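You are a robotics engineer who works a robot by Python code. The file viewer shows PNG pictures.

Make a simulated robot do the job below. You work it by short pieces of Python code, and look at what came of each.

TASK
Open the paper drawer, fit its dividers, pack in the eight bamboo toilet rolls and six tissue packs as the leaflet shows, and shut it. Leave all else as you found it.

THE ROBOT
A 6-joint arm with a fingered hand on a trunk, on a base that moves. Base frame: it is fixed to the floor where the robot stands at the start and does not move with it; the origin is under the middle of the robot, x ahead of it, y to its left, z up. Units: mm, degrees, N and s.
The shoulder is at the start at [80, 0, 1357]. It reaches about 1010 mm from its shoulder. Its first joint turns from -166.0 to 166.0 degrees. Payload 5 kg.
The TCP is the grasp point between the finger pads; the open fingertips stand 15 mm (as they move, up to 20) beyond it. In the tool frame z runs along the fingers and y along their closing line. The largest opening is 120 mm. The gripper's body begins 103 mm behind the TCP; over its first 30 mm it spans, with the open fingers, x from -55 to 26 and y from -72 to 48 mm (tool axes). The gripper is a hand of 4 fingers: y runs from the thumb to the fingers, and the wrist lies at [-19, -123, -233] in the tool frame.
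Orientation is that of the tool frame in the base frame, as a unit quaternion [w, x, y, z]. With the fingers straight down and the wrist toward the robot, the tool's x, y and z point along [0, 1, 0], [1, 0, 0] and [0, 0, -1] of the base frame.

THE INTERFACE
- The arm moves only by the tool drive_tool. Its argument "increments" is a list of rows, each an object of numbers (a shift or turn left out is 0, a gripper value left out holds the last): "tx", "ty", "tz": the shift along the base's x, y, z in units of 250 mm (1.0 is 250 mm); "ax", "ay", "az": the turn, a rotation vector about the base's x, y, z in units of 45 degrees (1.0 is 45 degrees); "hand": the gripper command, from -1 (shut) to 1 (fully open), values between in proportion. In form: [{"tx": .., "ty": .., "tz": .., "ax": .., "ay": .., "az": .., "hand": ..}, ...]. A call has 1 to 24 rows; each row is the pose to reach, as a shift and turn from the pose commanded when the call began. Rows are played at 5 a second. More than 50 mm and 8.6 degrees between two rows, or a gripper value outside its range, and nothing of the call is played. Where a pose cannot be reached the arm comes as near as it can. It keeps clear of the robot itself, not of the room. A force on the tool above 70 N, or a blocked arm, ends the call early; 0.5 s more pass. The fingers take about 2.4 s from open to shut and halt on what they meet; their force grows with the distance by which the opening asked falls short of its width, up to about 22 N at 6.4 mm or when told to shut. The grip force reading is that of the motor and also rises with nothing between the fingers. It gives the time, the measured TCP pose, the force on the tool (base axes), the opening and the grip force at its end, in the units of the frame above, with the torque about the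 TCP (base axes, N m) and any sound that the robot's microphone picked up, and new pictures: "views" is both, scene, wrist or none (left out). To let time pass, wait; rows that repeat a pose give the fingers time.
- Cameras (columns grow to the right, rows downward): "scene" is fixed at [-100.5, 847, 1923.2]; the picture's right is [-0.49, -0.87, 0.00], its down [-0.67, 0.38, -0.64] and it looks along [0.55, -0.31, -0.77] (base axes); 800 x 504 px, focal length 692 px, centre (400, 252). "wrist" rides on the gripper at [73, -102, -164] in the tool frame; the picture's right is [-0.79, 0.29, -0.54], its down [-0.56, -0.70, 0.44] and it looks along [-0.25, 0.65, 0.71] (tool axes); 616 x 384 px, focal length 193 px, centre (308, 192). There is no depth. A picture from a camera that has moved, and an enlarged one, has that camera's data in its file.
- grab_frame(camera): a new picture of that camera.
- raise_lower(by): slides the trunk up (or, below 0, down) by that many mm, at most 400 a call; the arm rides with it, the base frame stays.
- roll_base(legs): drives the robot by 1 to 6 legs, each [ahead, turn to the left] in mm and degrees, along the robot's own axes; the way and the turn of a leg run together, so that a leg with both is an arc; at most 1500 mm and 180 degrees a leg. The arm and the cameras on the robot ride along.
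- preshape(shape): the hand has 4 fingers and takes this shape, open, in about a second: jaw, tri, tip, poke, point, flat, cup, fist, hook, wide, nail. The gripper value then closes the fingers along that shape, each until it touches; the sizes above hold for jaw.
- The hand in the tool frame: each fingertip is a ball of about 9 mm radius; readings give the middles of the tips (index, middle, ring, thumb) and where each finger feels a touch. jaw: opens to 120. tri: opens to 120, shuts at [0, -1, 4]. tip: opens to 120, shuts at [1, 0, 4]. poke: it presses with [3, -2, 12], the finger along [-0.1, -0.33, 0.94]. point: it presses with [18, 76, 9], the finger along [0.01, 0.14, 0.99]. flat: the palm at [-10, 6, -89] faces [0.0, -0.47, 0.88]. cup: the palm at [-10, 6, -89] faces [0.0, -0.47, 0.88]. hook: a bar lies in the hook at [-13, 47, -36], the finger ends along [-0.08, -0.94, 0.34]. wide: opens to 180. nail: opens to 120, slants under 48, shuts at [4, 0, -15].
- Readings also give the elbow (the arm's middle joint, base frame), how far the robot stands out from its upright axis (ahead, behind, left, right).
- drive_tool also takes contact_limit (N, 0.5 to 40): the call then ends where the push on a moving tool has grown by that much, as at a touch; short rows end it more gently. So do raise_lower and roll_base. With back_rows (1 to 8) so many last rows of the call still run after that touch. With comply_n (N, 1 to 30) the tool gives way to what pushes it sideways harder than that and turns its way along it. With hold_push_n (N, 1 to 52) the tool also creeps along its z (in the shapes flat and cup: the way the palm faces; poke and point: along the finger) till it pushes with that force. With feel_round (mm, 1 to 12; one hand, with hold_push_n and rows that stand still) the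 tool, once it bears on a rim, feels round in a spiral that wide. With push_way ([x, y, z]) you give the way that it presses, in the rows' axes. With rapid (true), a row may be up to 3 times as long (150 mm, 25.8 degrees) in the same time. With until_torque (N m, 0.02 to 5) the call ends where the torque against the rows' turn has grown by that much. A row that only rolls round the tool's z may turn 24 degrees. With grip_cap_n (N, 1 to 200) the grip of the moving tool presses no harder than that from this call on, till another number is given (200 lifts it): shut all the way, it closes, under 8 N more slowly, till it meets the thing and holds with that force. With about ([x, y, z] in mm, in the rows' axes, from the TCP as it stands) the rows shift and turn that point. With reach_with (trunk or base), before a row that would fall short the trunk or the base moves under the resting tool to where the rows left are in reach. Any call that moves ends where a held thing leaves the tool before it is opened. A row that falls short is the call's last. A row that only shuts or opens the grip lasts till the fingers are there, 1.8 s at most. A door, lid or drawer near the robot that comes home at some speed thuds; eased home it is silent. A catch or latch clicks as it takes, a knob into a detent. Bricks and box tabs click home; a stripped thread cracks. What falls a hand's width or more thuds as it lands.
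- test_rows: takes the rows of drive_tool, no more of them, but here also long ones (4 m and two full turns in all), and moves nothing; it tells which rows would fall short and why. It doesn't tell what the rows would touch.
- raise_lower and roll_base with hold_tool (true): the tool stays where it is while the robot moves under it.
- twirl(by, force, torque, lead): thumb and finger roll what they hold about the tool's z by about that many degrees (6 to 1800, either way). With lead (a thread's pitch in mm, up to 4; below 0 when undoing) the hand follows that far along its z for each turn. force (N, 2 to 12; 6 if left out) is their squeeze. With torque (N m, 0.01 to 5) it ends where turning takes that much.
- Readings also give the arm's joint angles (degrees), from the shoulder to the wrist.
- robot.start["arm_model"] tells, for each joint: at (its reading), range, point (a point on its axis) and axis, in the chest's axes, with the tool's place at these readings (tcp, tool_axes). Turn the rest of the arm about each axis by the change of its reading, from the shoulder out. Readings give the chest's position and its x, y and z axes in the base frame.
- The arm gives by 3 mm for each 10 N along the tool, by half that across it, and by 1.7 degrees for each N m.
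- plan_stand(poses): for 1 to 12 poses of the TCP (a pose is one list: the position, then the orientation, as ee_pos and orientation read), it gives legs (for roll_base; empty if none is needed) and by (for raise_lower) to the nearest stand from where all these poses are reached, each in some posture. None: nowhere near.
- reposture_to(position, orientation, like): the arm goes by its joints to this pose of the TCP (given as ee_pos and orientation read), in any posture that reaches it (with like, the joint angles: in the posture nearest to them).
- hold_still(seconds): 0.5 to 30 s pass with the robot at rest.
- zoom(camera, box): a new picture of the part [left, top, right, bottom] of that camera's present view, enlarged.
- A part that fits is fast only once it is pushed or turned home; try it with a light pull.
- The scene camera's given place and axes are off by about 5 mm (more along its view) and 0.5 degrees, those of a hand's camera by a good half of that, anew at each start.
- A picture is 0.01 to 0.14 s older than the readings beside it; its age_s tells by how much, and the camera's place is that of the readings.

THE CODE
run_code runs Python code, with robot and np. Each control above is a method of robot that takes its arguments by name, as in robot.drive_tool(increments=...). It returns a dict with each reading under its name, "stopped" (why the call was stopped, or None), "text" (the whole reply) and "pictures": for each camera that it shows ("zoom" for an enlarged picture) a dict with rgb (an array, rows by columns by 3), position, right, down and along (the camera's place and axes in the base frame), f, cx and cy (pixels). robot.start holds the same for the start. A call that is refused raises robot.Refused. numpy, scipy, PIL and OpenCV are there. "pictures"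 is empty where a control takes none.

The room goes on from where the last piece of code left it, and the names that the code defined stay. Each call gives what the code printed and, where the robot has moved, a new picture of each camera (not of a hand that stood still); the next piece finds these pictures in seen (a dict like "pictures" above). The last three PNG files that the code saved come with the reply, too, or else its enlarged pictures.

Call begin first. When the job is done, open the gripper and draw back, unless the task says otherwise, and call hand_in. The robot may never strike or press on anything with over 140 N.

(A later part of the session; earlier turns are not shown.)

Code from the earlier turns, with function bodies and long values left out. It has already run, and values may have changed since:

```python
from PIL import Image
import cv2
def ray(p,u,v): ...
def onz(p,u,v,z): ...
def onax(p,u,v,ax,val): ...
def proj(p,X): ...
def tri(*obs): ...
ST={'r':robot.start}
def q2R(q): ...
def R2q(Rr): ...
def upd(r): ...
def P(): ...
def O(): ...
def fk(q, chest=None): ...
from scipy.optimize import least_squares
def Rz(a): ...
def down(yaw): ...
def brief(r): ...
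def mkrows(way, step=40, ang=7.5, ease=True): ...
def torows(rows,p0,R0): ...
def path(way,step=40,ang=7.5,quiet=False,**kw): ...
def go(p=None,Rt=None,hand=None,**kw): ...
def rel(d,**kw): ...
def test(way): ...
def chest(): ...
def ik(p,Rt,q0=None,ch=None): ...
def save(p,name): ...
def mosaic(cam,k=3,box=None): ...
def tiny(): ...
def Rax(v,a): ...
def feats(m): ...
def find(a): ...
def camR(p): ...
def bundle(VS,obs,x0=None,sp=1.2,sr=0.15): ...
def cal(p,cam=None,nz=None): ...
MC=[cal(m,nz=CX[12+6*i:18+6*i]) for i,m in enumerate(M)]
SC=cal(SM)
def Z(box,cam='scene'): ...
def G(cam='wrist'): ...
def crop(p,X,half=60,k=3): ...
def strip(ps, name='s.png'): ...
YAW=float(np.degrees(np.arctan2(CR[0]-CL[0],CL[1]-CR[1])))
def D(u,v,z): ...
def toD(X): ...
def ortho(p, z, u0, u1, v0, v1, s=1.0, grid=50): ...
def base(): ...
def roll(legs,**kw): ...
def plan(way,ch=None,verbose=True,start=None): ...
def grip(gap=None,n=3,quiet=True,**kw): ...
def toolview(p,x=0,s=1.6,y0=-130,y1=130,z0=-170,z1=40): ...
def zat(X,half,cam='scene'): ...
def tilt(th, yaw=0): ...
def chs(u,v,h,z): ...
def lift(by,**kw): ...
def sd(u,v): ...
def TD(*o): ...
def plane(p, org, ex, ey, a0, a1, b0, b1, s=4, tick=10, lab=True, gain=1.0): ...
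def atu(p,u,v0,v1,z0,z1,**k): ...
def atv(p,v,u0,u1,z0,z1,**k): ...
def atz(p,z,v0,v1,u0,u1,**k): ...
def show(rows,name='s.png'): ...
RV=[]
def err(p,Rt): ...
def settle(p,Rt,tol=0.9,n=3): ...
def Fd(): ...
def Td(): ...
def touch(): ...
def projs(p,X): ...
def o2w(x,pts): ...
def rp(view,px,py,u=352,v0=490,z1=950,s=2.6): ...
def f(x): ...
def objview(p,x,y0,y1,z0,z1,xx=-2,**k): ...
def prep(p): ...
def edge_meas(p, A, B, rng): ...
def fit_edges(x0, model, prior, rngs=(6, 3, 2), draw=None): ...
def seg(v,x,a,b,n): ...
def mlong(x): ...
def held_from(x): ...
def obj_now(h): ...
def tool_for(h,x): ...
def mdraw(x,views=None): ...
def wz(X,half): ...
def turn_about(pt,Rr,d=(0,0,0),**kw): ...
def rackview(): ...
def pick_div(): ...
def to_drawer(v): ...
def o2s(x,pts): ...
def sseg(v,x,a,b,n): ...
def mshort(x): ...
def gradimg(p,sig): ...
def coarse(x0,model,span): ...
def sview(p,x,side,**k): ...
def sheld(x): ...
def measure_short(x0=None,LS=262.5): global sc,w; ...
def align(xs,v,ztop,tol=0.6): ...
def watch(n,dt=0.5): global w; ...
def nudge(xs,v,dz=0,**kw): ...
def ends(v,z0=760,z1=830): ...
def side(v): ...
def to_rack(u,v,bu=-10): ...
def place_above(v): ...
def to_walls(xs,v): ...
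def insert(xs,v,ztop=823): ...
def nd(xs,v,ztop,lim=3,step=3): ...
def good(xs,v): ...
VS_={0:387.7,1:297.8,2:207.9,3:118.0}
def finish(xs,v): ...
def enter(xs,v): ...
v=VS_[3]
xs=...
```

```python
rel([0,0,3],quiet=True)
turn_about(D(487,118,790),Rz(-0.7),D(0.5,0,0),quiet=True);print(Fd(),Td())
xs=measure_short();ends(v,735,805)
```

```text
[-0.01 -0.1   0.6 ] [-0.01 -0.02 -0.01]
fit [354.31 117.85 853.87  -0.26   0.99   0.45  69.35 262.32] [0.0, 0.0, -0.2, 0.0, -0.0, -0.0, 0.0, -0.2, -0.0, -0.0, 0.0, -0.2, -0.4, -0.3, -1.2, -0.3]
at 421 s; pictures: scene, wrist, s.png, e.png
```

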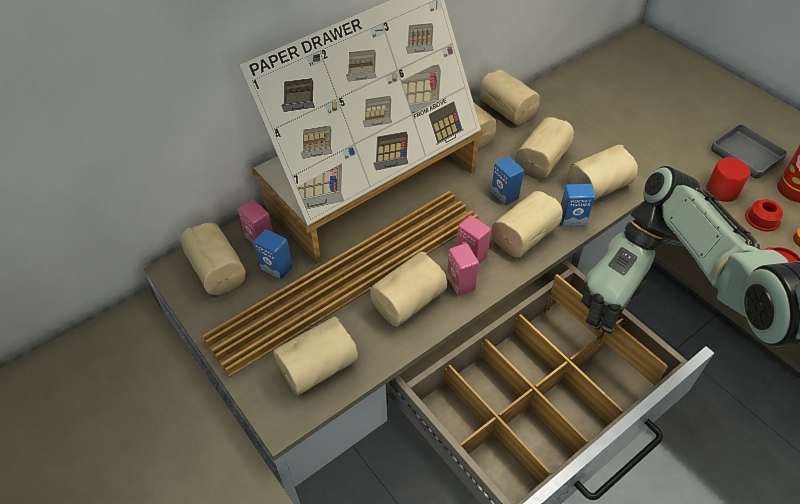

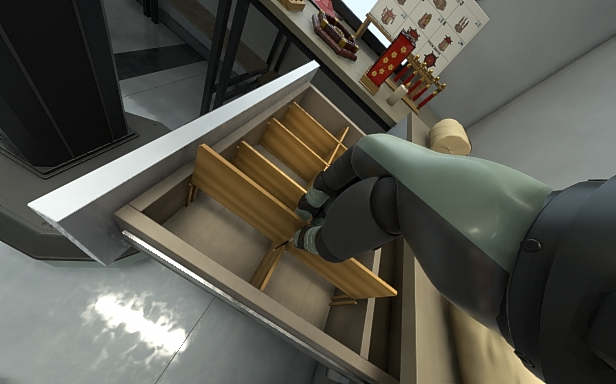

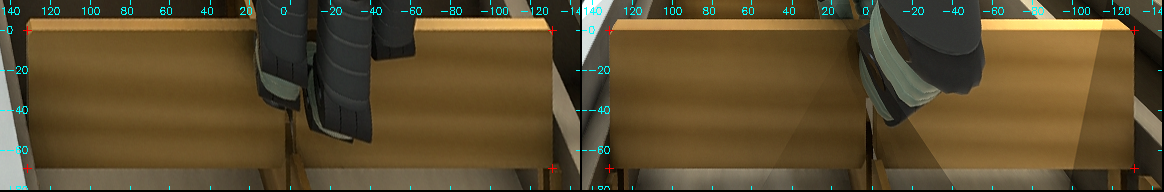

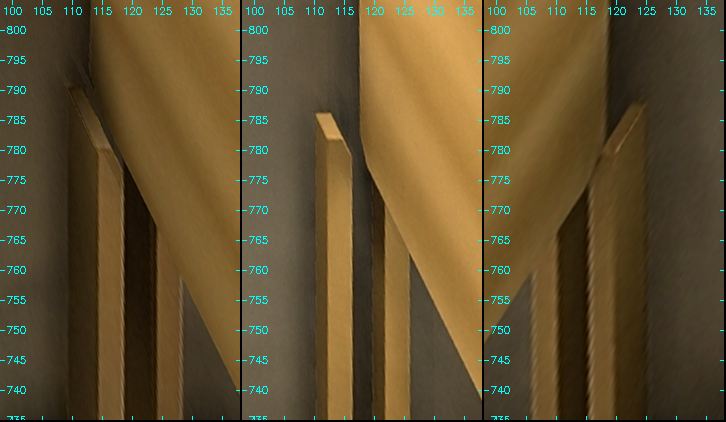

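```python
turn_about(D(487,118,790),Rz(-0.6),D(0.6,0,0),quiet=True)
turn_about(D(354,118,854),Rax(D(0,1,0),-0.9),D(0,0,-1),quiet=True);print(Fd(),Td())
r=rel([0,0,-8],contact_limit=3,step=2,quiet=True);print(Fd(),Td())
xs=measure_short();ends(v,735,805)
```

```text
[-0.58 -0.52 -1.2 ] [ 0.02  0.01 -0.03]
[ 0.29 -0.75 -0.2 ] [-0.02 -0.02 -0.04]
fit [353.81 120.83 845.69  -2.03   0.46  -0.04  69.56 262.49] [0.0, 0.0, -0.3, -0.3, 0.0, 0.0, -0.0, -0.3, -0.0, -0.0, 0.0, -0.0, -0.0, -0.6, -0.9, -1.3]
at 423 s; pictures: scene, wrist, s.png, e.png
```

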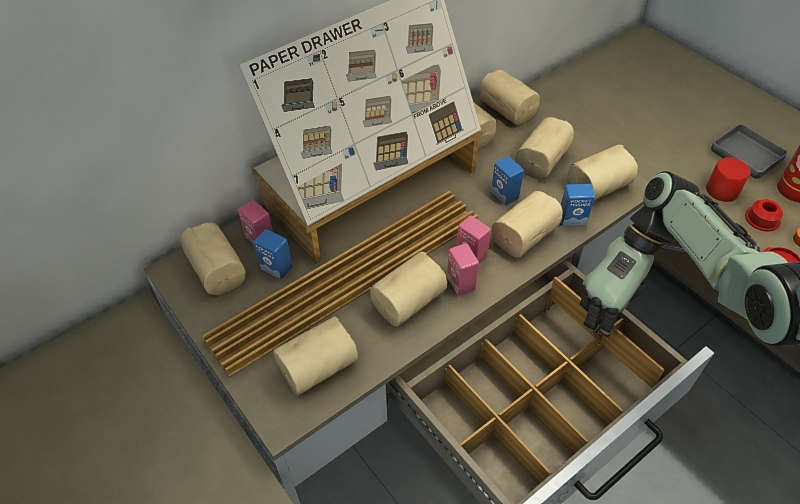

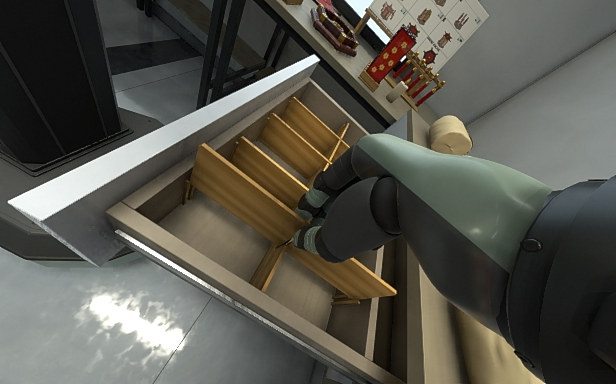

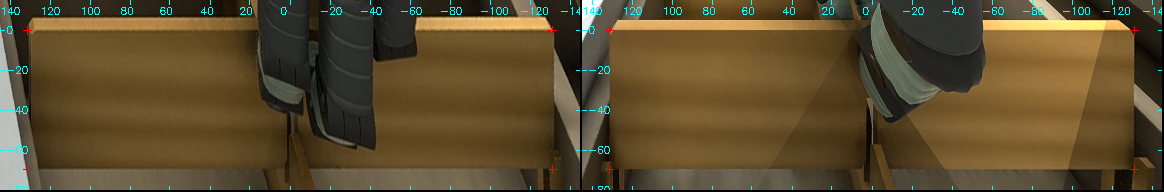

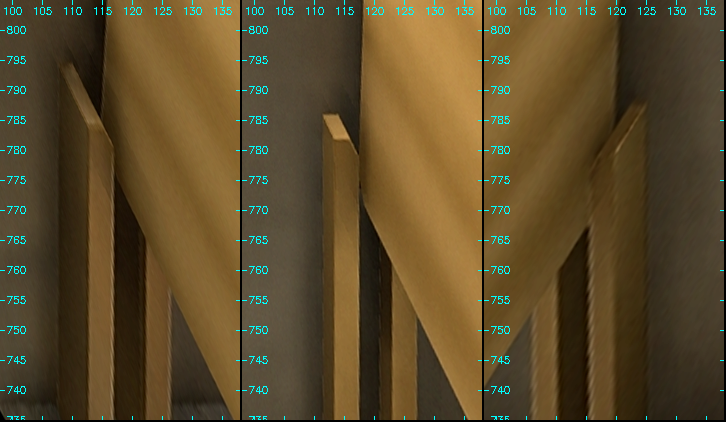

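```python
rel(D(0,-2.3,0),quiet=True)
ok=finish(xs,v)
if ok:
    way=[(D(354,118,915),None,None),(D(354,330,925),tilt(90,45),None),(D(380,330,1000),tilt(90,0),None)]
    assert plan(way); path(way,quiet=True)
    a=Z([380,240,730,504])
    save(a,'a.png')
```

```text
[353.16 118.87 814.7 ] [-0.1   0.01 -0.6 ]
maxerr 0.0 min [  -7.   -7.    0.   60.   -5. -111. -124.] max [ 32.  23.   0. 118.  38. -71.   7.] elbow zmin 1142
at 432 s; pictures: scene, wrist, e.png, a.png
```

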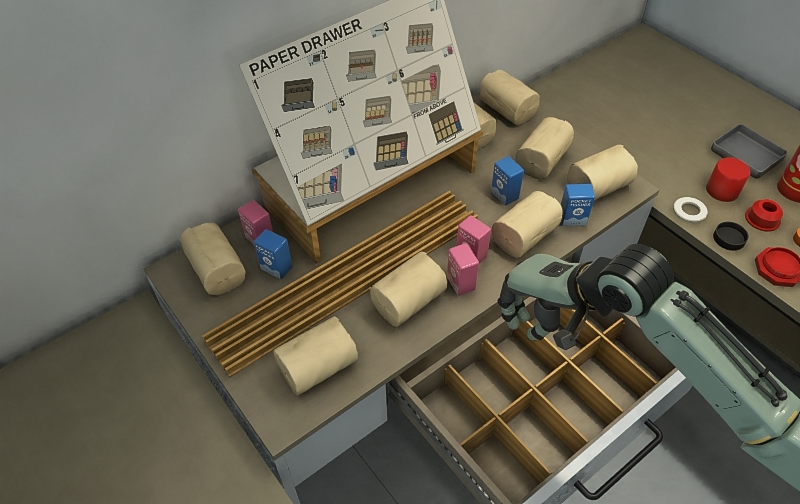

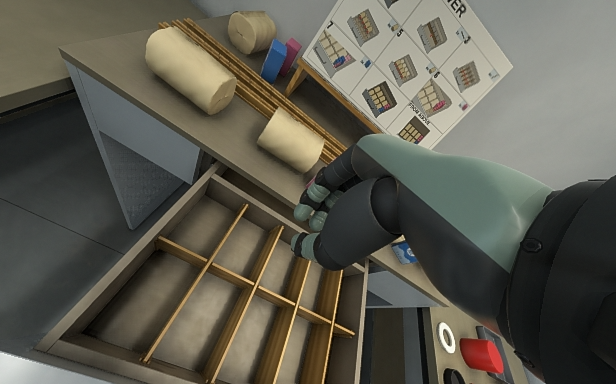

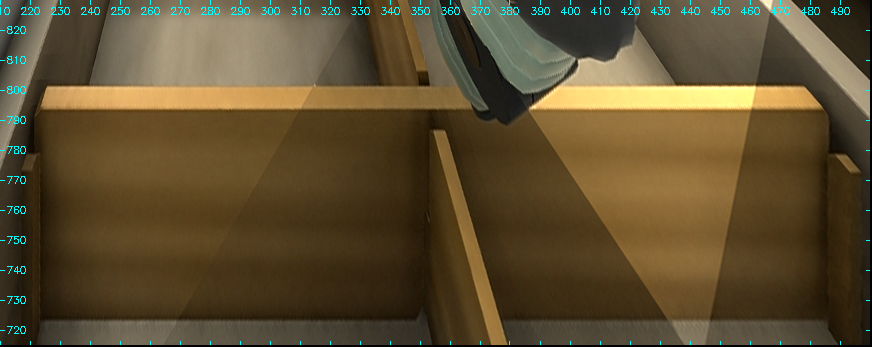

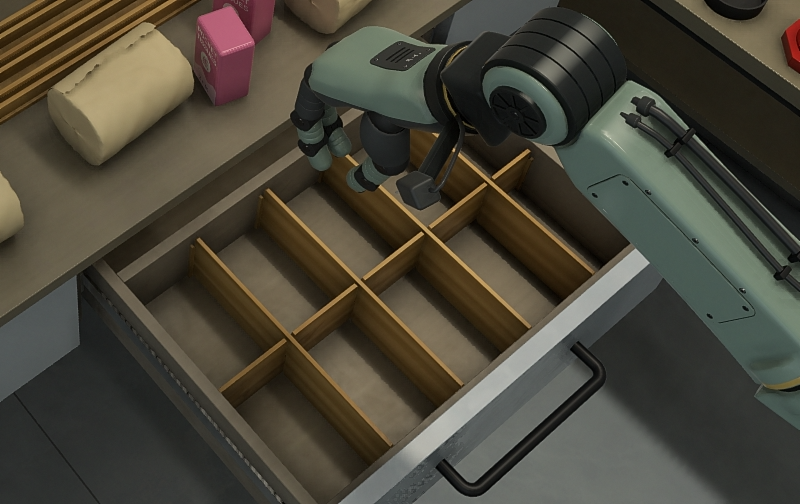

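```python
from scipy.spatial import ConvexHull
def cyl_pts(x,n=48):
    # x: u,v,z,yaw(of axis, from u),r_horizontal,r_vertical,half length, pitch
    a=np.linspace(0,2*np.pi,n,endpoint=False);o=[]
    for s_,dr in ((x[6],3),(x[6]-3,0)):
        for sg in (1,-1): o.append(np.c_[np.full(n,sg*s_),(x[4]-dr)*np.cos(a),(x[5]-dr)*np.sin(a)])
    Rr=Rz(x[3])*Rax([0,1,0],x[7] if len(x)>7 else 0)
    return Rz(YAW).apply(Rr.apply(np.vstack(o))+x[:3])
def rollmask(p):
    if 'rm' not in p:
        h=cv2.cvtColor(cv2.GaussianBlur(p['rgb'],(0,0),1),cv2.COLOR_RGB2HSV_FULL);p['rm']=h
    return p['rm']
def hull_samples(p,x,pts,step=6):
    uv=projs(p,pts(x));hv=ConvexHull(uv).vertices;o=[]
    for i,j in zip(hv,np.roll(hv,-1)):
        L=np.linalg.norm(uv[j]-uv[i]);k=int(L/step+np.random.rand())
        o+=[(i,j,(m+.5)/k) for m in range(k)]
    o=np.array(o);return o[:,0].astype(int),o[:,1].astype(int),o[:,2]
def fit_hull(x0,views,pts,prior,rngs=(10,6,4),valid=None,fs=1.5):
    x=np.array(x0,float);x0=x.copy();np.random.seed(0)
    for rng in rngs:
        ms=[]
        for p in views:
            i,j,t=hull_samples(p,x,pts);uv=projs(p,pts(x));A=uv[i]+(uv[j]-uv[i])*t[:,None]
            Q,n,ok=edge_meas(p,A,A+(uv[j]-uv[i]),rng);H,W=p['rgb'].shape[:2]
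            ok&=(A[:,0]>12)&(A[:,0]<W-12)&(A[:,1]>12)&(A[:,1]<H-12)
            if valid is not None: ok&=valid(p,Q+4*n)
            ms.append((i[ok],j[ok],t[ok],Q[ok],n[ok]))
        def f(x):
            X=pts(x);o=[]
            for p,(i,j,t,Q,n) in zip(views,ms):
                uv=projs(p,X);o.append(((uv[i]+(uv[j]-uv[i])*t[:,None]-Q)*n).sum(1))
            return np.concatenate(o+[(x-x0)/np.array(prior)])
        s=least_squares(f,x,loss='cauchy',f_scale=fs);x=s.x
    return x,float(np.median(np.abs(s.fun)))
def beige(p,Q):
    H,W=p['rgb'].shape[:2];c=p['rgb'][np.clip(Q[:,1].astype(int),0,H-1),np.clip(Q[:,0].astype(int),0,W-1)].astype(float)+1
    return (c[:,0]/c[:,2]>1.3)&(c[:,0]/c[:,2]<2.1)&(c[:,1]/c[:,0]>0.78)&(c[:,1]/c[:,0]<0.97)
def overlay(p,X,size=200):
    uv=projs(p,X);c=(uv.max(0)+uv.min(0))/2;h=(uv.max(0)-uv.min(0)).max()*0.62;k=size/2/h
    Mx=np.array([[k,0,size/2-k*(c[0]-.5)-.5],[0,k,size/2-k*(c[1]-.5)-.5]]);im=cv2.warpAffine(p['rgb'],Mx,(size,size),flags=cv2.INTER_LINEAR)
    hv=(uv[ConvexHull(uv).vertices]-c)*k+size/2-.5
    cv2.polylines(im,[(hv*16).astype(np.int32)],True,(255,0,0),1,cv2.LINE_AA,4);return im
RI={'A':([590,600,901,88],[SC,MC[0],MC[6],RV[0],RV[1],RV[2]]),
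    'B':([600,385,901,95],[SC,MC[4],MC[7],RV[1],RV[2],MC[0]]),
    'C':([590,115,901,95],[SC,MC[0],MC[1],MC[3],MC[4],MC[9]]),
    'H':([885,630,901,0],[SC,MC[6],RV[0],RV[1],MC[5],RV[2]])}
RL={};rows=[]
for k,(c,vs) in RI.items():
    x=np.r_[c,40,40,58]
    for it in range(3): x,e=fit_hull(x,vs,cyl_pts,[20,20,3,20,3,3,5],rngs=(24,12) if it<2 else (8,5),valid=beige,fs=4 if it<2 else 1.5)
    RL[k]=x;print(k,x,e);rows.append([overlay(p,cyl_pts(x),170) for p in vs])
show(rows)
```

```text
A [593.42 594.47 899.37  86.81  40.3   46.01  57.43] 1.2376630744676689
B [605.34 385.65 900.81  94.06  40.39  48.19  58.22] 0.6039677593287032
C [586.23 106.93 899.4   95.4   39.86  45.19  57.87] 0.9037166320855978
H [890.02 629.44 898.64  -5.32  40.32  39.4   59.59] 1.1164613291951881
at 432 s; pictures: s.png
```

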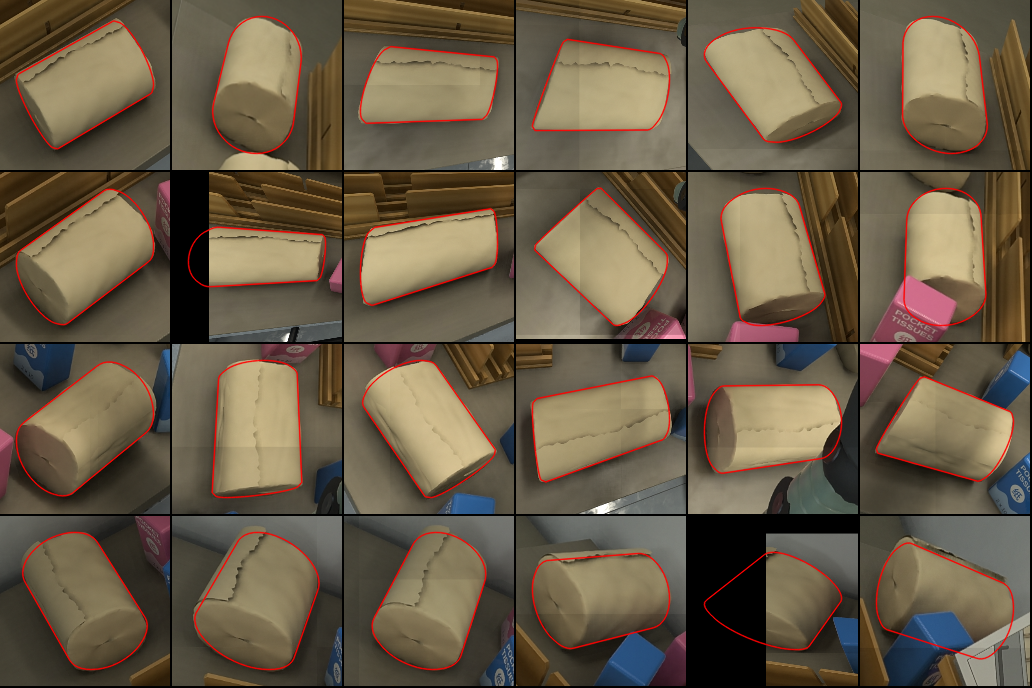

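```python
RI={'D':([605,-110,901,80],[SC,MC[1],MC[2],MC[3],MC[9],MC[0]]),
    'E':([735,-100,901,108],[SC,MC[0],MC[2],MC[3],MC[9],MC[1]]),
    'F':([890,-150,901,0],[SC,MC[0],MC[2],MC[3],MC[9],MC[10]]),
    'G':([885,-10,901,0],[SC,MC[0],MC[2],MC[3],MC[9],MC[10]])}
rows=[]
for k,(c,vs) in RI.items():
    x=np.r_[c,40,41,59]
    for it in range(4): x,e=fit_hull(x,vs,cyl_pts,[30,30,.3,30,.3,.1,.3],rngs=(30,14) if it<3 else (8,5),valid=beige,fs=5 if it<3 else 1.5)
    RL[k]=x;print(k,x,e);rows.append([overlay(p,cyl_pts(x),150) for p in vs])
show(rows)
Image.fromarray(np.hstack([atz(p,944,320,-220,520,980,s=1.1,tick=40) for p in (SC,MC[3])])).save('o.png')
```

```text
D [ 588.26 -111.99  901.4    81.34   41.22   45.42   58.07] 0.5176160217403653
E [719.94 -77.35 898.38 108.6   40.62  43.61  57.97] 0.5883674701438432
F [ 890.76 -137.18  899.29    0.63   41.23   41.58   57.59] 0.9458925460521987
G [881.4   -0.3  903.95  -1.47  39.13  44.41  53.8 ] 0.9688057791021102
at 432 s; pictures: s.png, o.png
```

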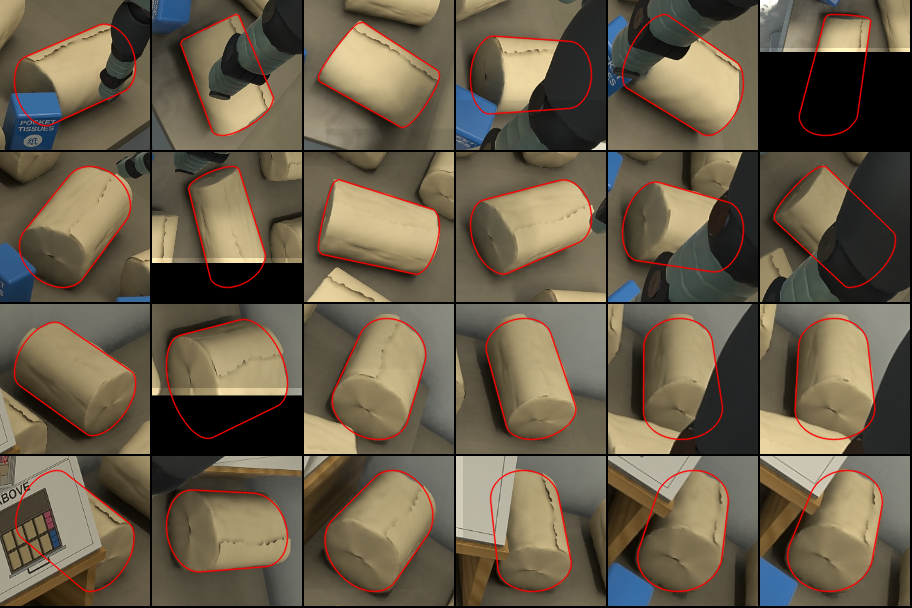

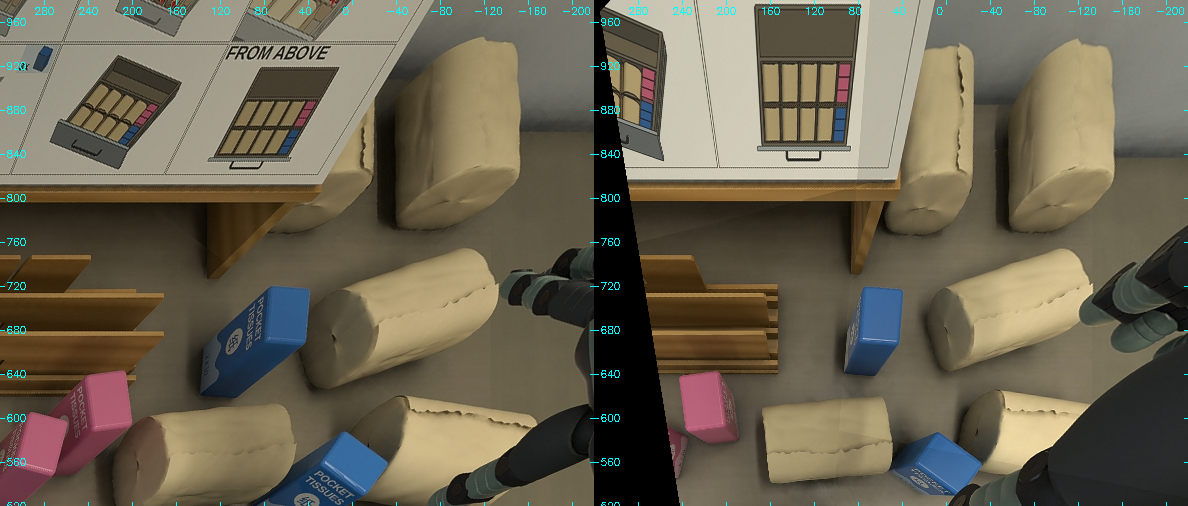

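```python
def goto_base(bu):
    d=bu-base()[0]
    if abs(d)>12: upd(robot.roll_base(legs=[[float(d),0]]))
def pick_roll(k,Rt,gap=100,up=17,cap=14,pre=None):
    x=RL[k];c=D(x[0],x[1],901+up);p=c-Rt.apply([0,0,4.5])
    way=(pre or [])+[(p+[0,0,110],Rt,None),(p+[0,0,50],Rt,None)]
    assert plan(way+[(p,Rt,None)]); grip(gap,n=3);path(way,step=30,quiet=True);settle(p+[0,0,50],Rt,tol=1.5,n=1)
    r=rel([0,0,p[2]-P()[2]],contact_limit=3,step=10,quiet=True)
    if r['stopped']: return False
    r=grip(None,n=5,grip_cap_n=cap);print(toD(P()),r['finger_gap'],r['grip_force'],Fd(),touch())
    r=rel([0,0,25],contact_limit=6,step=8,quiet=True);r=upd(robot.hold_still(seconds=0.5));print(r['finger_gap'],r['grip_force'],Fd(),Td(),touch())
    return True
go(D(400,330,1060),tilt(90),quiet=True)
goto_base(-60)
pick_roll('A',tilt(90,RL['A'][3]-90))
```

```text
maxerr 0.0 min [-35.   4.   0.  64. -25. -85.  13.] max [-14.  26.   0. 117.  -9. -61.  45.] elbow zmin 1148
at [592.33 593.22 973.4 ] rot err [ 0.    0.   -0.14]
[591.18 591.57 922.7 ] 52.4 0.1 [ 1.69 -0.86 -0.3 ] []
17.1 13.9 [-0.26  0.95 -0.4 ] [ 0.01 -0.    0.01] []
at 448 s; pictures: scene, wrist
```

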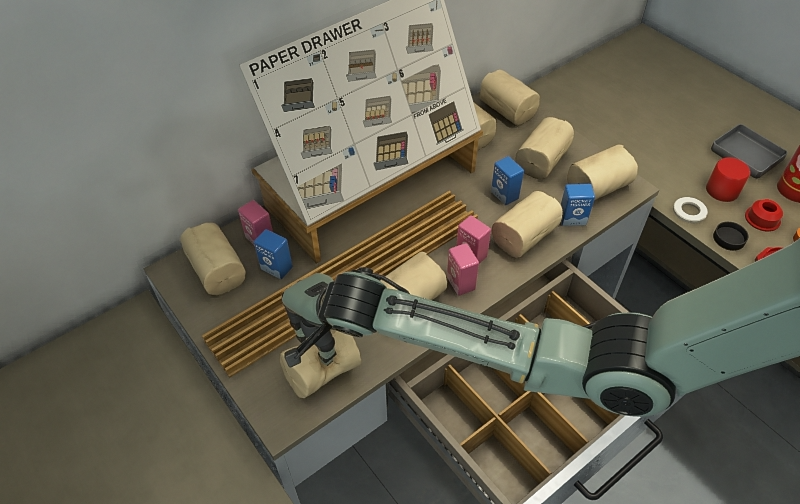

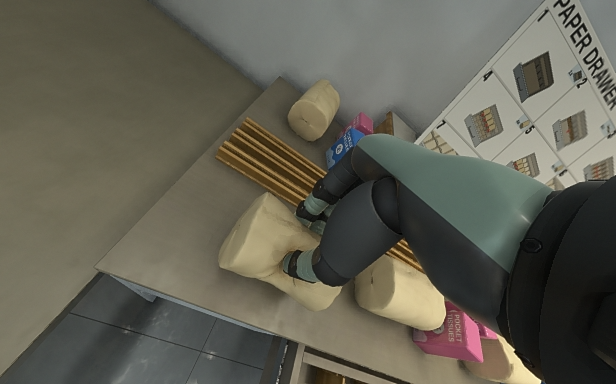

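```python
print(ST['r']['text'])
a=zat(D(593,594,910),55);b=Z([200,170,380,330],'wrist')
```

```text
clock: 447.4
ee_pos: [498.6, 672.3, 945.5]
orientation: [0.0, 0.673, 0.739, 0.0]
wrist_force: [-0.4, 0.9, -0.4]
mean force: [-0.15, 0.12, -0.94]
ft_torque: [0.01, 0.0, 0.01]
finger_gap: 17.1
grip_force: 13.9
shape: tri
fingertips: [[10.8, 3.9, 5.1], [-11.5, 5.1, 4.5], [-32.8, -7.6, -72.9], [0.7, -38.6, 3.4]]
joint angles: [-34.4, 24.8, 0.0, 68.7, -24.1, -64.8, 42.5]
elbow: [128.6, 405.4, 1200.2]
trunk travel left (down, up): [-830.0, 10.0]
robot x, y, heading: [-96.5, 255.5, 8.5]
stands out: [710.0, 296.0, 420.0, 338.0]
chest position: [-100.1, 255.8, 1551.9]
chest axes: [[0.9883, 0.1527, -0.0002], [-0.1527, 0.9883, -0.0002], [0.0002, 0.0002, 1.0]]
at 450 s; pictures: 1081_zoom.png, 1082_zoom.png
```

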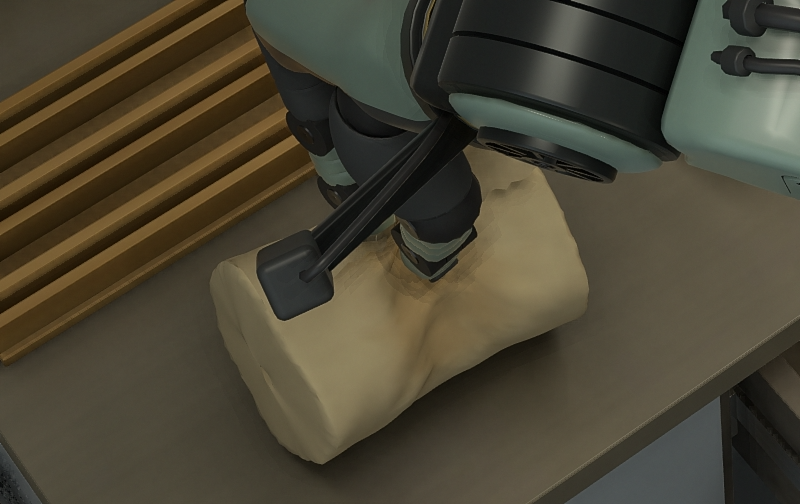

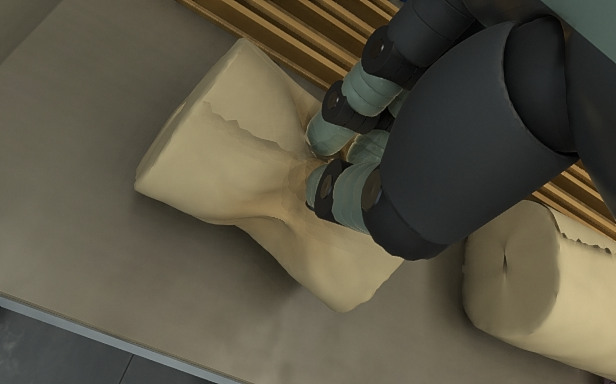

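```python
rel([0,0,-22],step=8,quiet=True)
for g in (40,60,80,100):
    r=grip(g,n=3)
upd(robot.hold_still(seconds=1.5));print(ST['r']['fingertips'])
rel([0,0,70],step=15,quiet=True);upd(robot.hold_still(seconds=1))
a=zat(D(593,594,910),55);b=Z([170,200,370,360],'wrist')
```

```text
[[10.9, 59.1, 5.1], [-10.6, 58.5, 5.6], [-33.0, -7.1, -65.9], [0.1, -60.2, 2.7]]
at 464 s; pictures: scene, wrist, 1091_zoom.png, 1092_zoom.png
```

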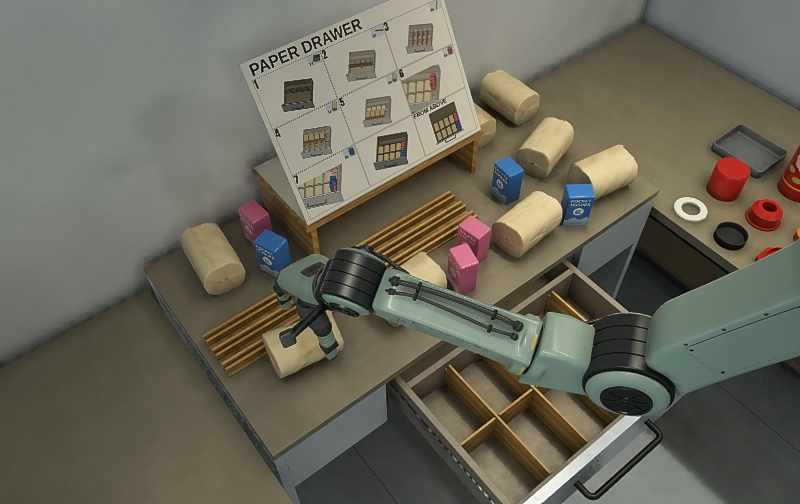

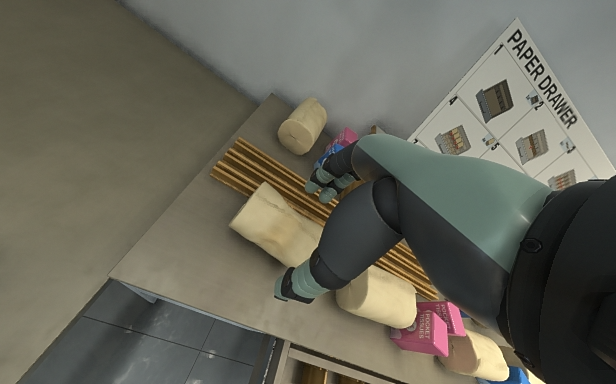

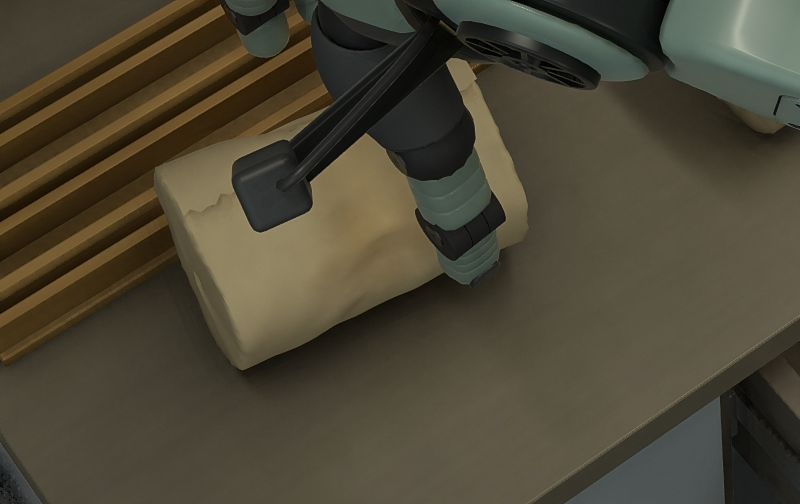

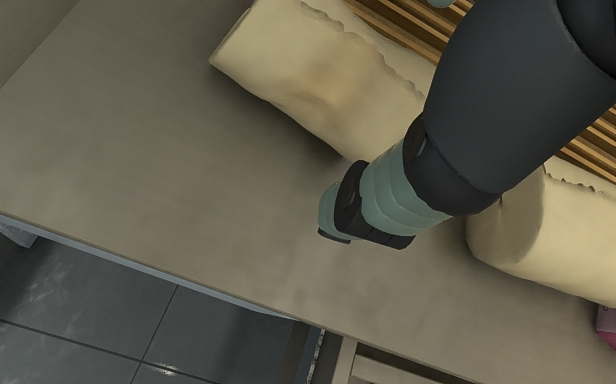

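```python
go(D(560,480,1020),tilt(90,-10),quiet=True)
a=zat(D(630,594,910),50)
upd(robot.hold_still(seconds=15))
b=zat(D(630,594,910),50)
def views_now(X,half=60):
    return [zat(X,half),wz(X,75)]
def fit_roll(x0,vs,prior=[30,30,.3,30,.1,.1,.1],wide=True,showit=True):
    x=np.array(x0,float)
    for it in range(4 if wide else 2): x,e=fit_hull(x,vs,cyl_pts,prior,rngs=(40,20) if it<(3 if wide else 1) else (10,6),valid=beige,fs=6 if it<3 else 2)
    print('roll',x,round(e,2))
    if showit: show([[overlay(p,cyl_pts(x),260) for p in vs]],'r.png')
    return x
vs=views_now(D(630,594,901));RL['A']=fit_roll([630,594,901,88,40.5,42,58.5],vs)
show([[a['rgb'][::2,::2],b['rgb'][::2,::2]]])
```

```text
roll [628.4  597.86 901.54  81.04  38.86  42.29  58.81] 1.42
at 481 s; pictures: scene, wrist, r.png, s.png
```

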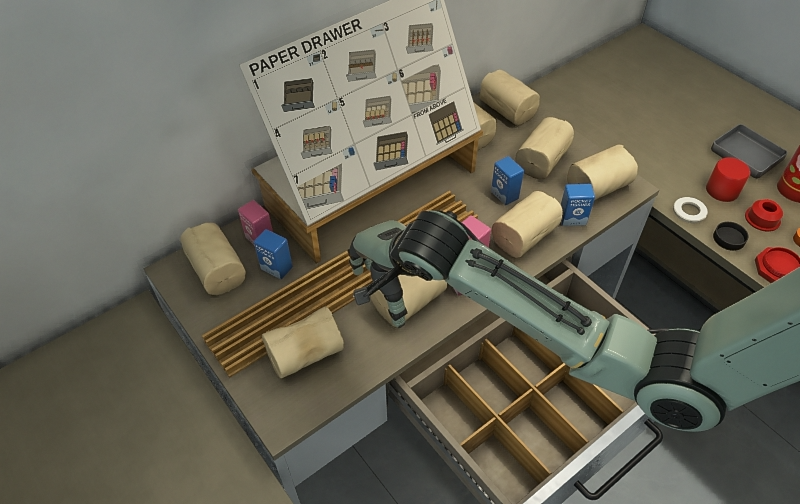

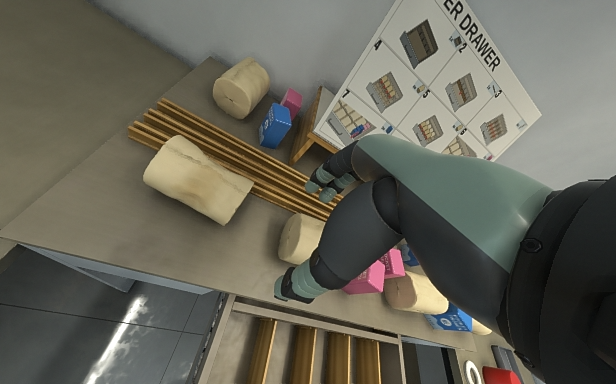

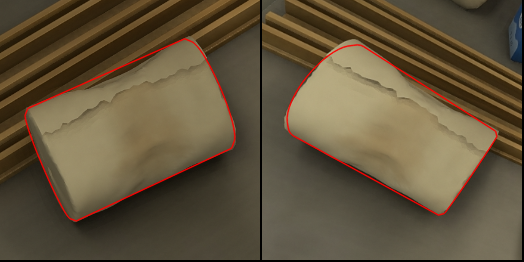

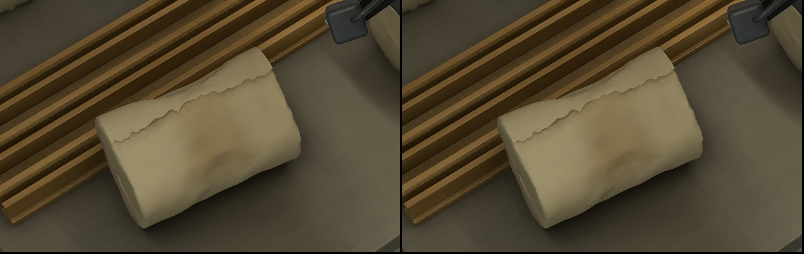

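```python
def pick_roll(k,Rt,gap=100,up=10,g2=67,pre=None,shift=0):
    x=RL[k];c=D(x[0],x[1],901+up);p=c-Rt.apply([0,shift,4.5])
    way=(pre or [])+[(p+[0,0,110],Rt,None),(p+[0,0,55],Rt,None)]
    assert plan(way+[(p,Rt,None)]); grip(gap,n=3);path(way,step=30,quiet=True);settle(p+[0,0,55],Rt,tol=1.5,n=1)
    r=rel([0,0,p[2]-P()[2]],contact_limit=3,step=10,quiet=True)
    if r['stopped']: return False
    r=upd(robot.drive_tool(increments=[{'hand':float(g/60-1)} for g in list(np.linspace(90,g2,5))+[g2]*3]))
    print(toD(P()),r['finger_gap'],r['grip_force'],Fd(),np.array(r['fingertips'])[[0,1,3]].ravel())
    r=rel([0,0,25],contact_limit=6,step=5,quiet=True);r=upd(robot.hold_still(seconds=1));print(r['finger_gap'],r['grip_force'],r.get('mean force'),np.array(r['fingertips'])[[0,1,3]].ravel())
    return True
pick_roll('B',tilt(90,RL['B'][3]-90))
a=zat(P(),55);b=Z([200,170,380,330],'wrist')
```

```text
maxerr 0.0 min [-19.  13.   0.  80. -13. -78.   7.] max [-11.  15.   0.  98.  -4. -57.  21.] elbow zmin 1164
at [605.21 385.41 970.1 ] rot err [0.01 0.16 0.12]
[604.87 385.86 914.3 ] 55.0 1.9 [-0.59  0.09 -0.1 ] [ 11.5  36.5   5.6 -10.9  38.    5.5  -0.4 -37.5   3.9]
57.7 0.6 [-0.13, 0.19, -1.39] [ 10.4  37.6   5.3 -10.9  38.    5.5   0.2 -41.    3.6]
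at 492 s; pictures: scene, wrist, 1109_zoom.png, 1110_zoom.png
```

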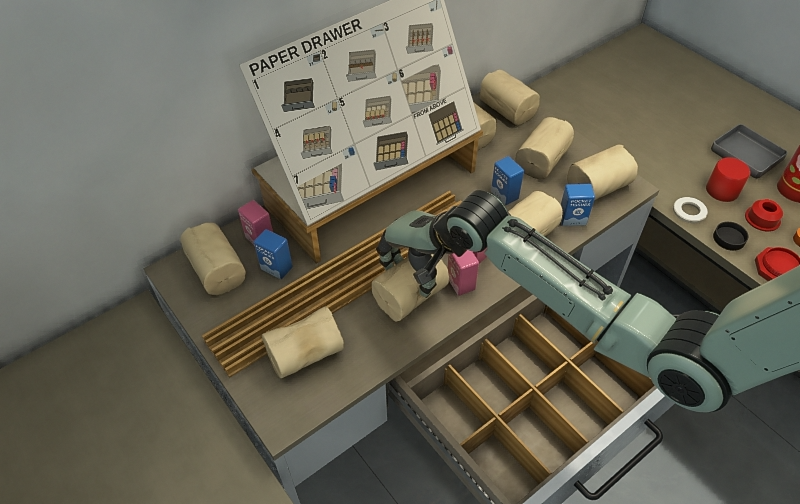

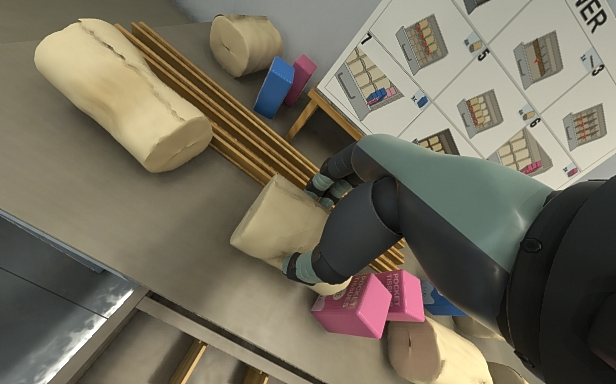

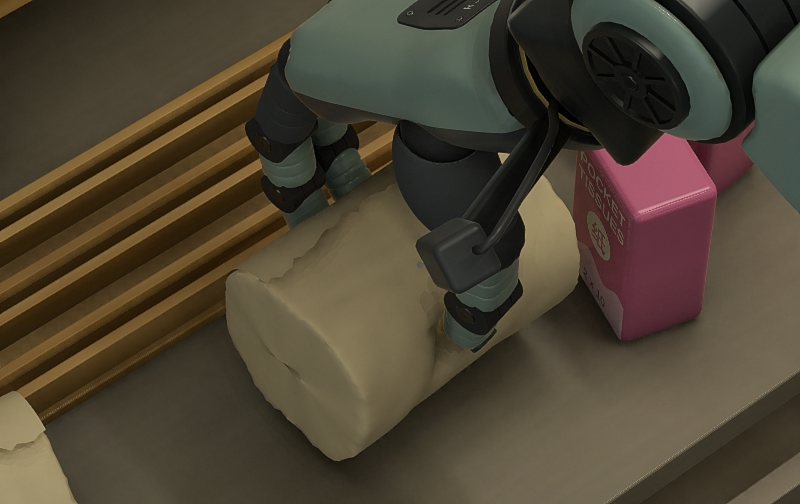

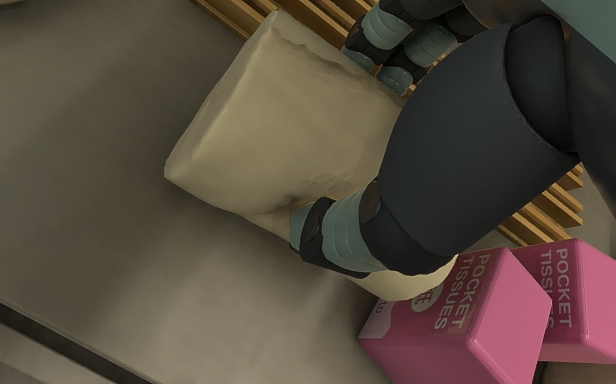

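```python
CV=[432.7,342.8,252.9,163.0];UB,UF=420.0,289.3
def carry(u,v,yaw=90,z=900,bu=-140):
    c=toD(P())
    way=[(D(c[0],c[1],1030),None,None),(D(470,330,1030),tilt(90,0),None)]
    assert plan(way);path(way,step=20,ang=5,quiet=True);print('gap',ST['r']['finger_gap'],Fd())
    goto_base(bu)
    way=[(D(380,330,960),tilt(90,yaw/3),None),(D(380,330,z+10),tilt(90,yaw/2),None),(D(u,v,z),tilt(90,yaw),None)]
    assert plan(way);path(way,step=20,ang=5,quiet=True);r=upd(robot.hold_still(seconds=1));print('gap',r['finger_gap'],r.get('mean force'),toD(P()))
def held_roll(dz=-14):
    vs=[zat(P()-[0,0,15],55),Z([190,150,400,330],'wrist')]
    c=toD(P())
    return fit_roll([c[0],c[1],c[2]+dz,0,40,42,58.5,0],vs,prior=[30,30,10,30,.1,.1,.1,10])
carry(UB,CV[1])
xr=held_roll()
```

```text
maxerr 0.0 min [-11.  -4.   0.  92.  -5. -81.   7.] max [ -7.  15.   0. 121.  -4. -68.   7.] elbow zmin 1142
gap 57.7 [-0.24  0.44 -1.  ]
maxerr 0.0 min [ -4.  -5.   0.  70.   4. -92. -95.] max [  7.  19.   0. 118.  37. -73.  -6.] elbow zmin 1142
gap 57.7 [0.02, -0.09, -1.17] [422.02 343.52 899.8 ]
roll [422.96 341.62 884.97   1.1   41.22  42.82  58.45   1.39] 1.24
at 502 s; pictures: scene, wrist, r.png
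```

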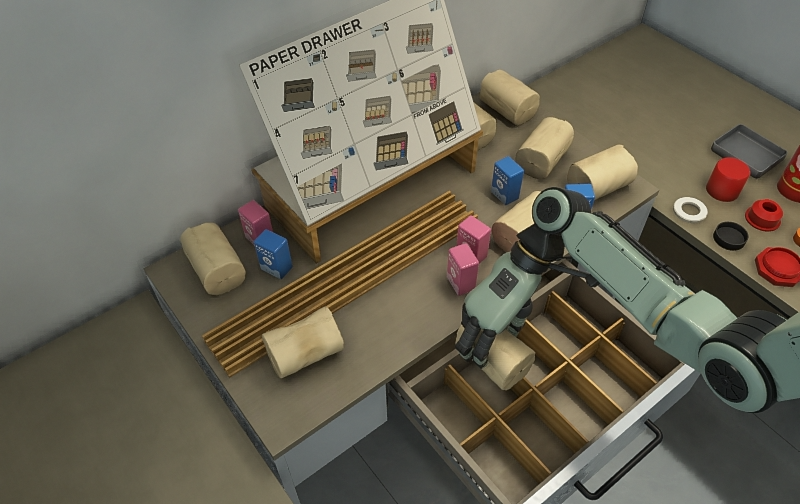

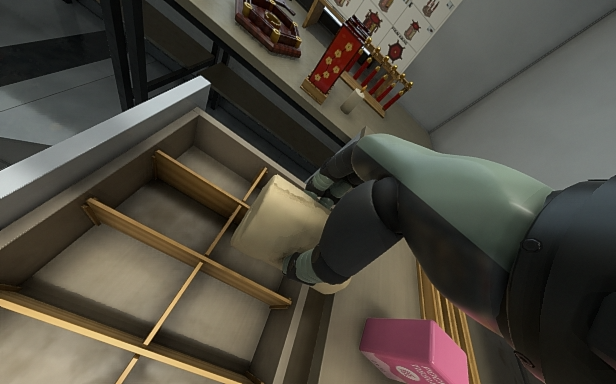

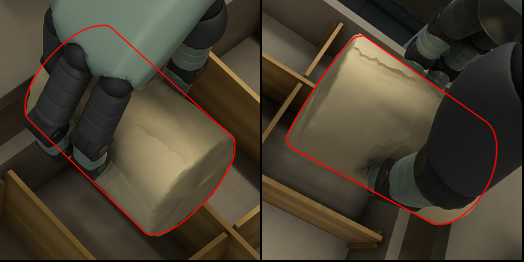

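```python
def drop_roll(xr,u,v,ztcp=813,open_to=84):
    Rr=Rz(YAW)*(Rz(xr[3])*Rax([0,1,0],xr[7])).inv()*Rz(-YAW)
    turn_about(D(*xr[:3]),Rr,D(u-xr[0],v-xr[1],-20),step=10,ang=2,quiet=True)
    r=rel([0,0,ztcp-P()[2]],contact_limit=3,step=5,quiet=True);r2=upd(robot.hold_still(seconds=0.5));print(toD(P()),r2.get('mean force'),r2['finger_gap'])
    if r['stopped'] and P()[2]>ztcp+8: return False
    g0=r2['finger_gap']
    r=upd(robot.drive_tool(increments=[{'hand':float(g/60-1)} for g in list(np.linspace(70,open_to,6))+[open_to]*3]));brief(r)
    r=rel([0,0,60],step=10,quiet=True);return True
drop_roll(xr,UB,CV[1])
a=zat(D(UB,CV[1],790),55);b=Z([200,200,400,350],'wrist')
```

```text
[418.51 344.35 814.1 ] [-0.08, 0.04, -1.07] 57.7
clock:510.4 | ee_pos:[363.7, 401.8, 814.0] | wrist_force:[0.1, 0.4, -0.3] | ft_torque:[0.02, -0.01, 0.04] | finger_gap:84.0 | grip_force:0.1 | joint angles:[5.7, 20.9, 0.0, 51.9, 38.1, -77.6, -104.8] | elbow:[84.7, 263.5, 1185.2] | STOP: None
    ['mean force: [-0.04, -0.14, -0.43]', "joints allow a turn about the tool's z of: [210.0, -30.0]"]
at 512 s; pictures: scene, wrist, 1124_zoom.png, 1125_zoom.png
```

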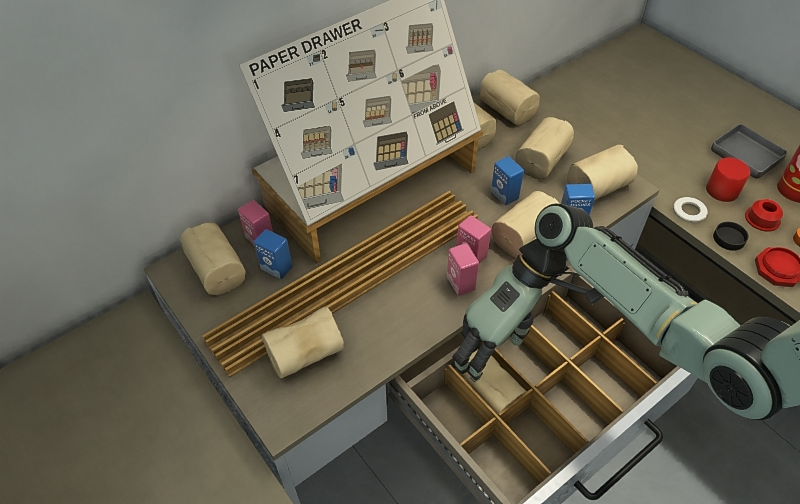

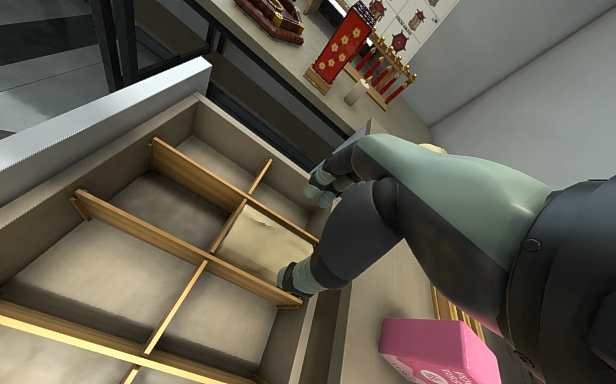

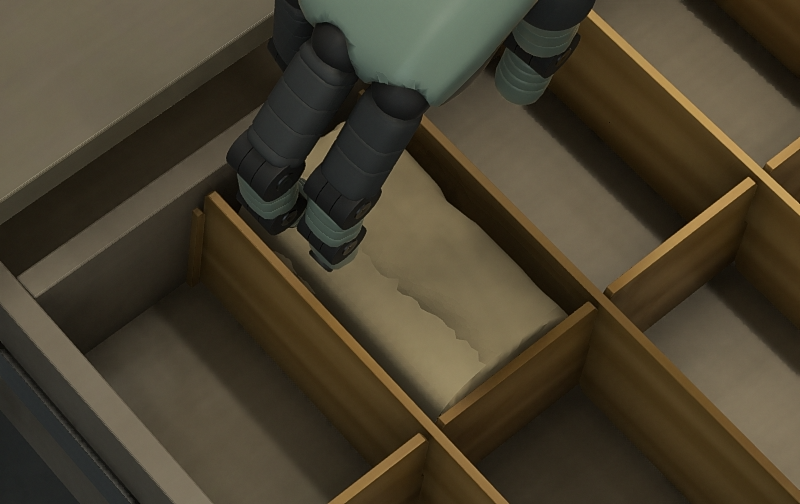

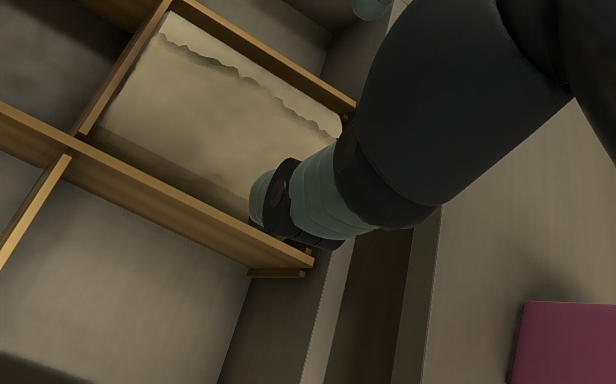

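```python
def leave(bu):
    c=toD(P());yw=np.degrees(np.arctan2(*toD(O().apply([0,1,0]))[[1,0]]))
    way=[(D(c[0],c[1],900),None,None),(D(380,330,925),tilt(90,yw/2),None),(D(400,330,1050),tilt(90,0),None)]
    assert plan(way,verbose=False); path(way,quiet=True);goto_base(bu)
def pick_roll(k,Rt,gap=100,up=10,g2=66,pre=None,shift=0,cap=6,dx=0):
    x=RL[k];c=D(x[0],x[1],901+up);p=c-Rt.apply([-dx,shift,4.5])
    way=(pre or [])+[(p+[0,0,110],Rt,None),(p+[0,0,55],Rt,None)]
    assert plan(way+[(p,Rt,None)]); grip(gap,n=3);path(way,step=30,quiet=True);settle(p+[0,0,55],Rt,tol=1.5,n=1)
    r=rel([0,0,p[2]-P()[2]],contact_limit=3,step=10,quiet=True)
    if r['stopped']: return False
    return close_lift(g2,cap)
def close_lift(g2=66,cap=6):
    r=upd(robot.drive_tool(increments=[{'hand':float(g/60-1)} for g in list(np.linspace(88,g2,7))+[g2]*4],grip_cap_n=cap))
    print(toD(P()),r['finger_gap'],r['grip_force'],Fd(),np.array(r['fingertips'])[[0,1,3]].ravel())
    r=rel([0,0,25],contact_limit=6,step=5,quiet=True);r=upd(robot.hold_still(seconds=1));print(r['finger_gap'],r['grip_force'],r.get('mean force'),np.array(r['fingertips'])[[0,1,3]].ravel())
    return r.get('mean force')[2]<-0.7
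leave(-90)
ok=pick_roll('C',tilt(90,RL['C'][3]-90));print(ok)
b=Z([200,170,380,330],'wrist')
```

```text
maxerr 0.0 min [  1.   2.   0.  71.   1. -82. -32.] max [ 22.  21.   0. 117.  19. -58.  -1.] elbow zmin 1146
at [587.51 106.8  970.6 ] rot err [-0.25 -0.24 -0.42]
[588.9  108.01 915.2 ] 65.0 0.5 [-0.58  0.89 -0.4 ] [ 10.6  42.    5.2 -11.   40.9   5.5  -0.6 -42.1   3.9]
65.5 0.5 [0.2, -0.07, -0.95] [ 10.6  42.    5.2 -11.   40.9   5.5  -0.3 -43.5   3.8]
True
at 531 s; pictures: scene, wrist, 1136_zoom.png
```

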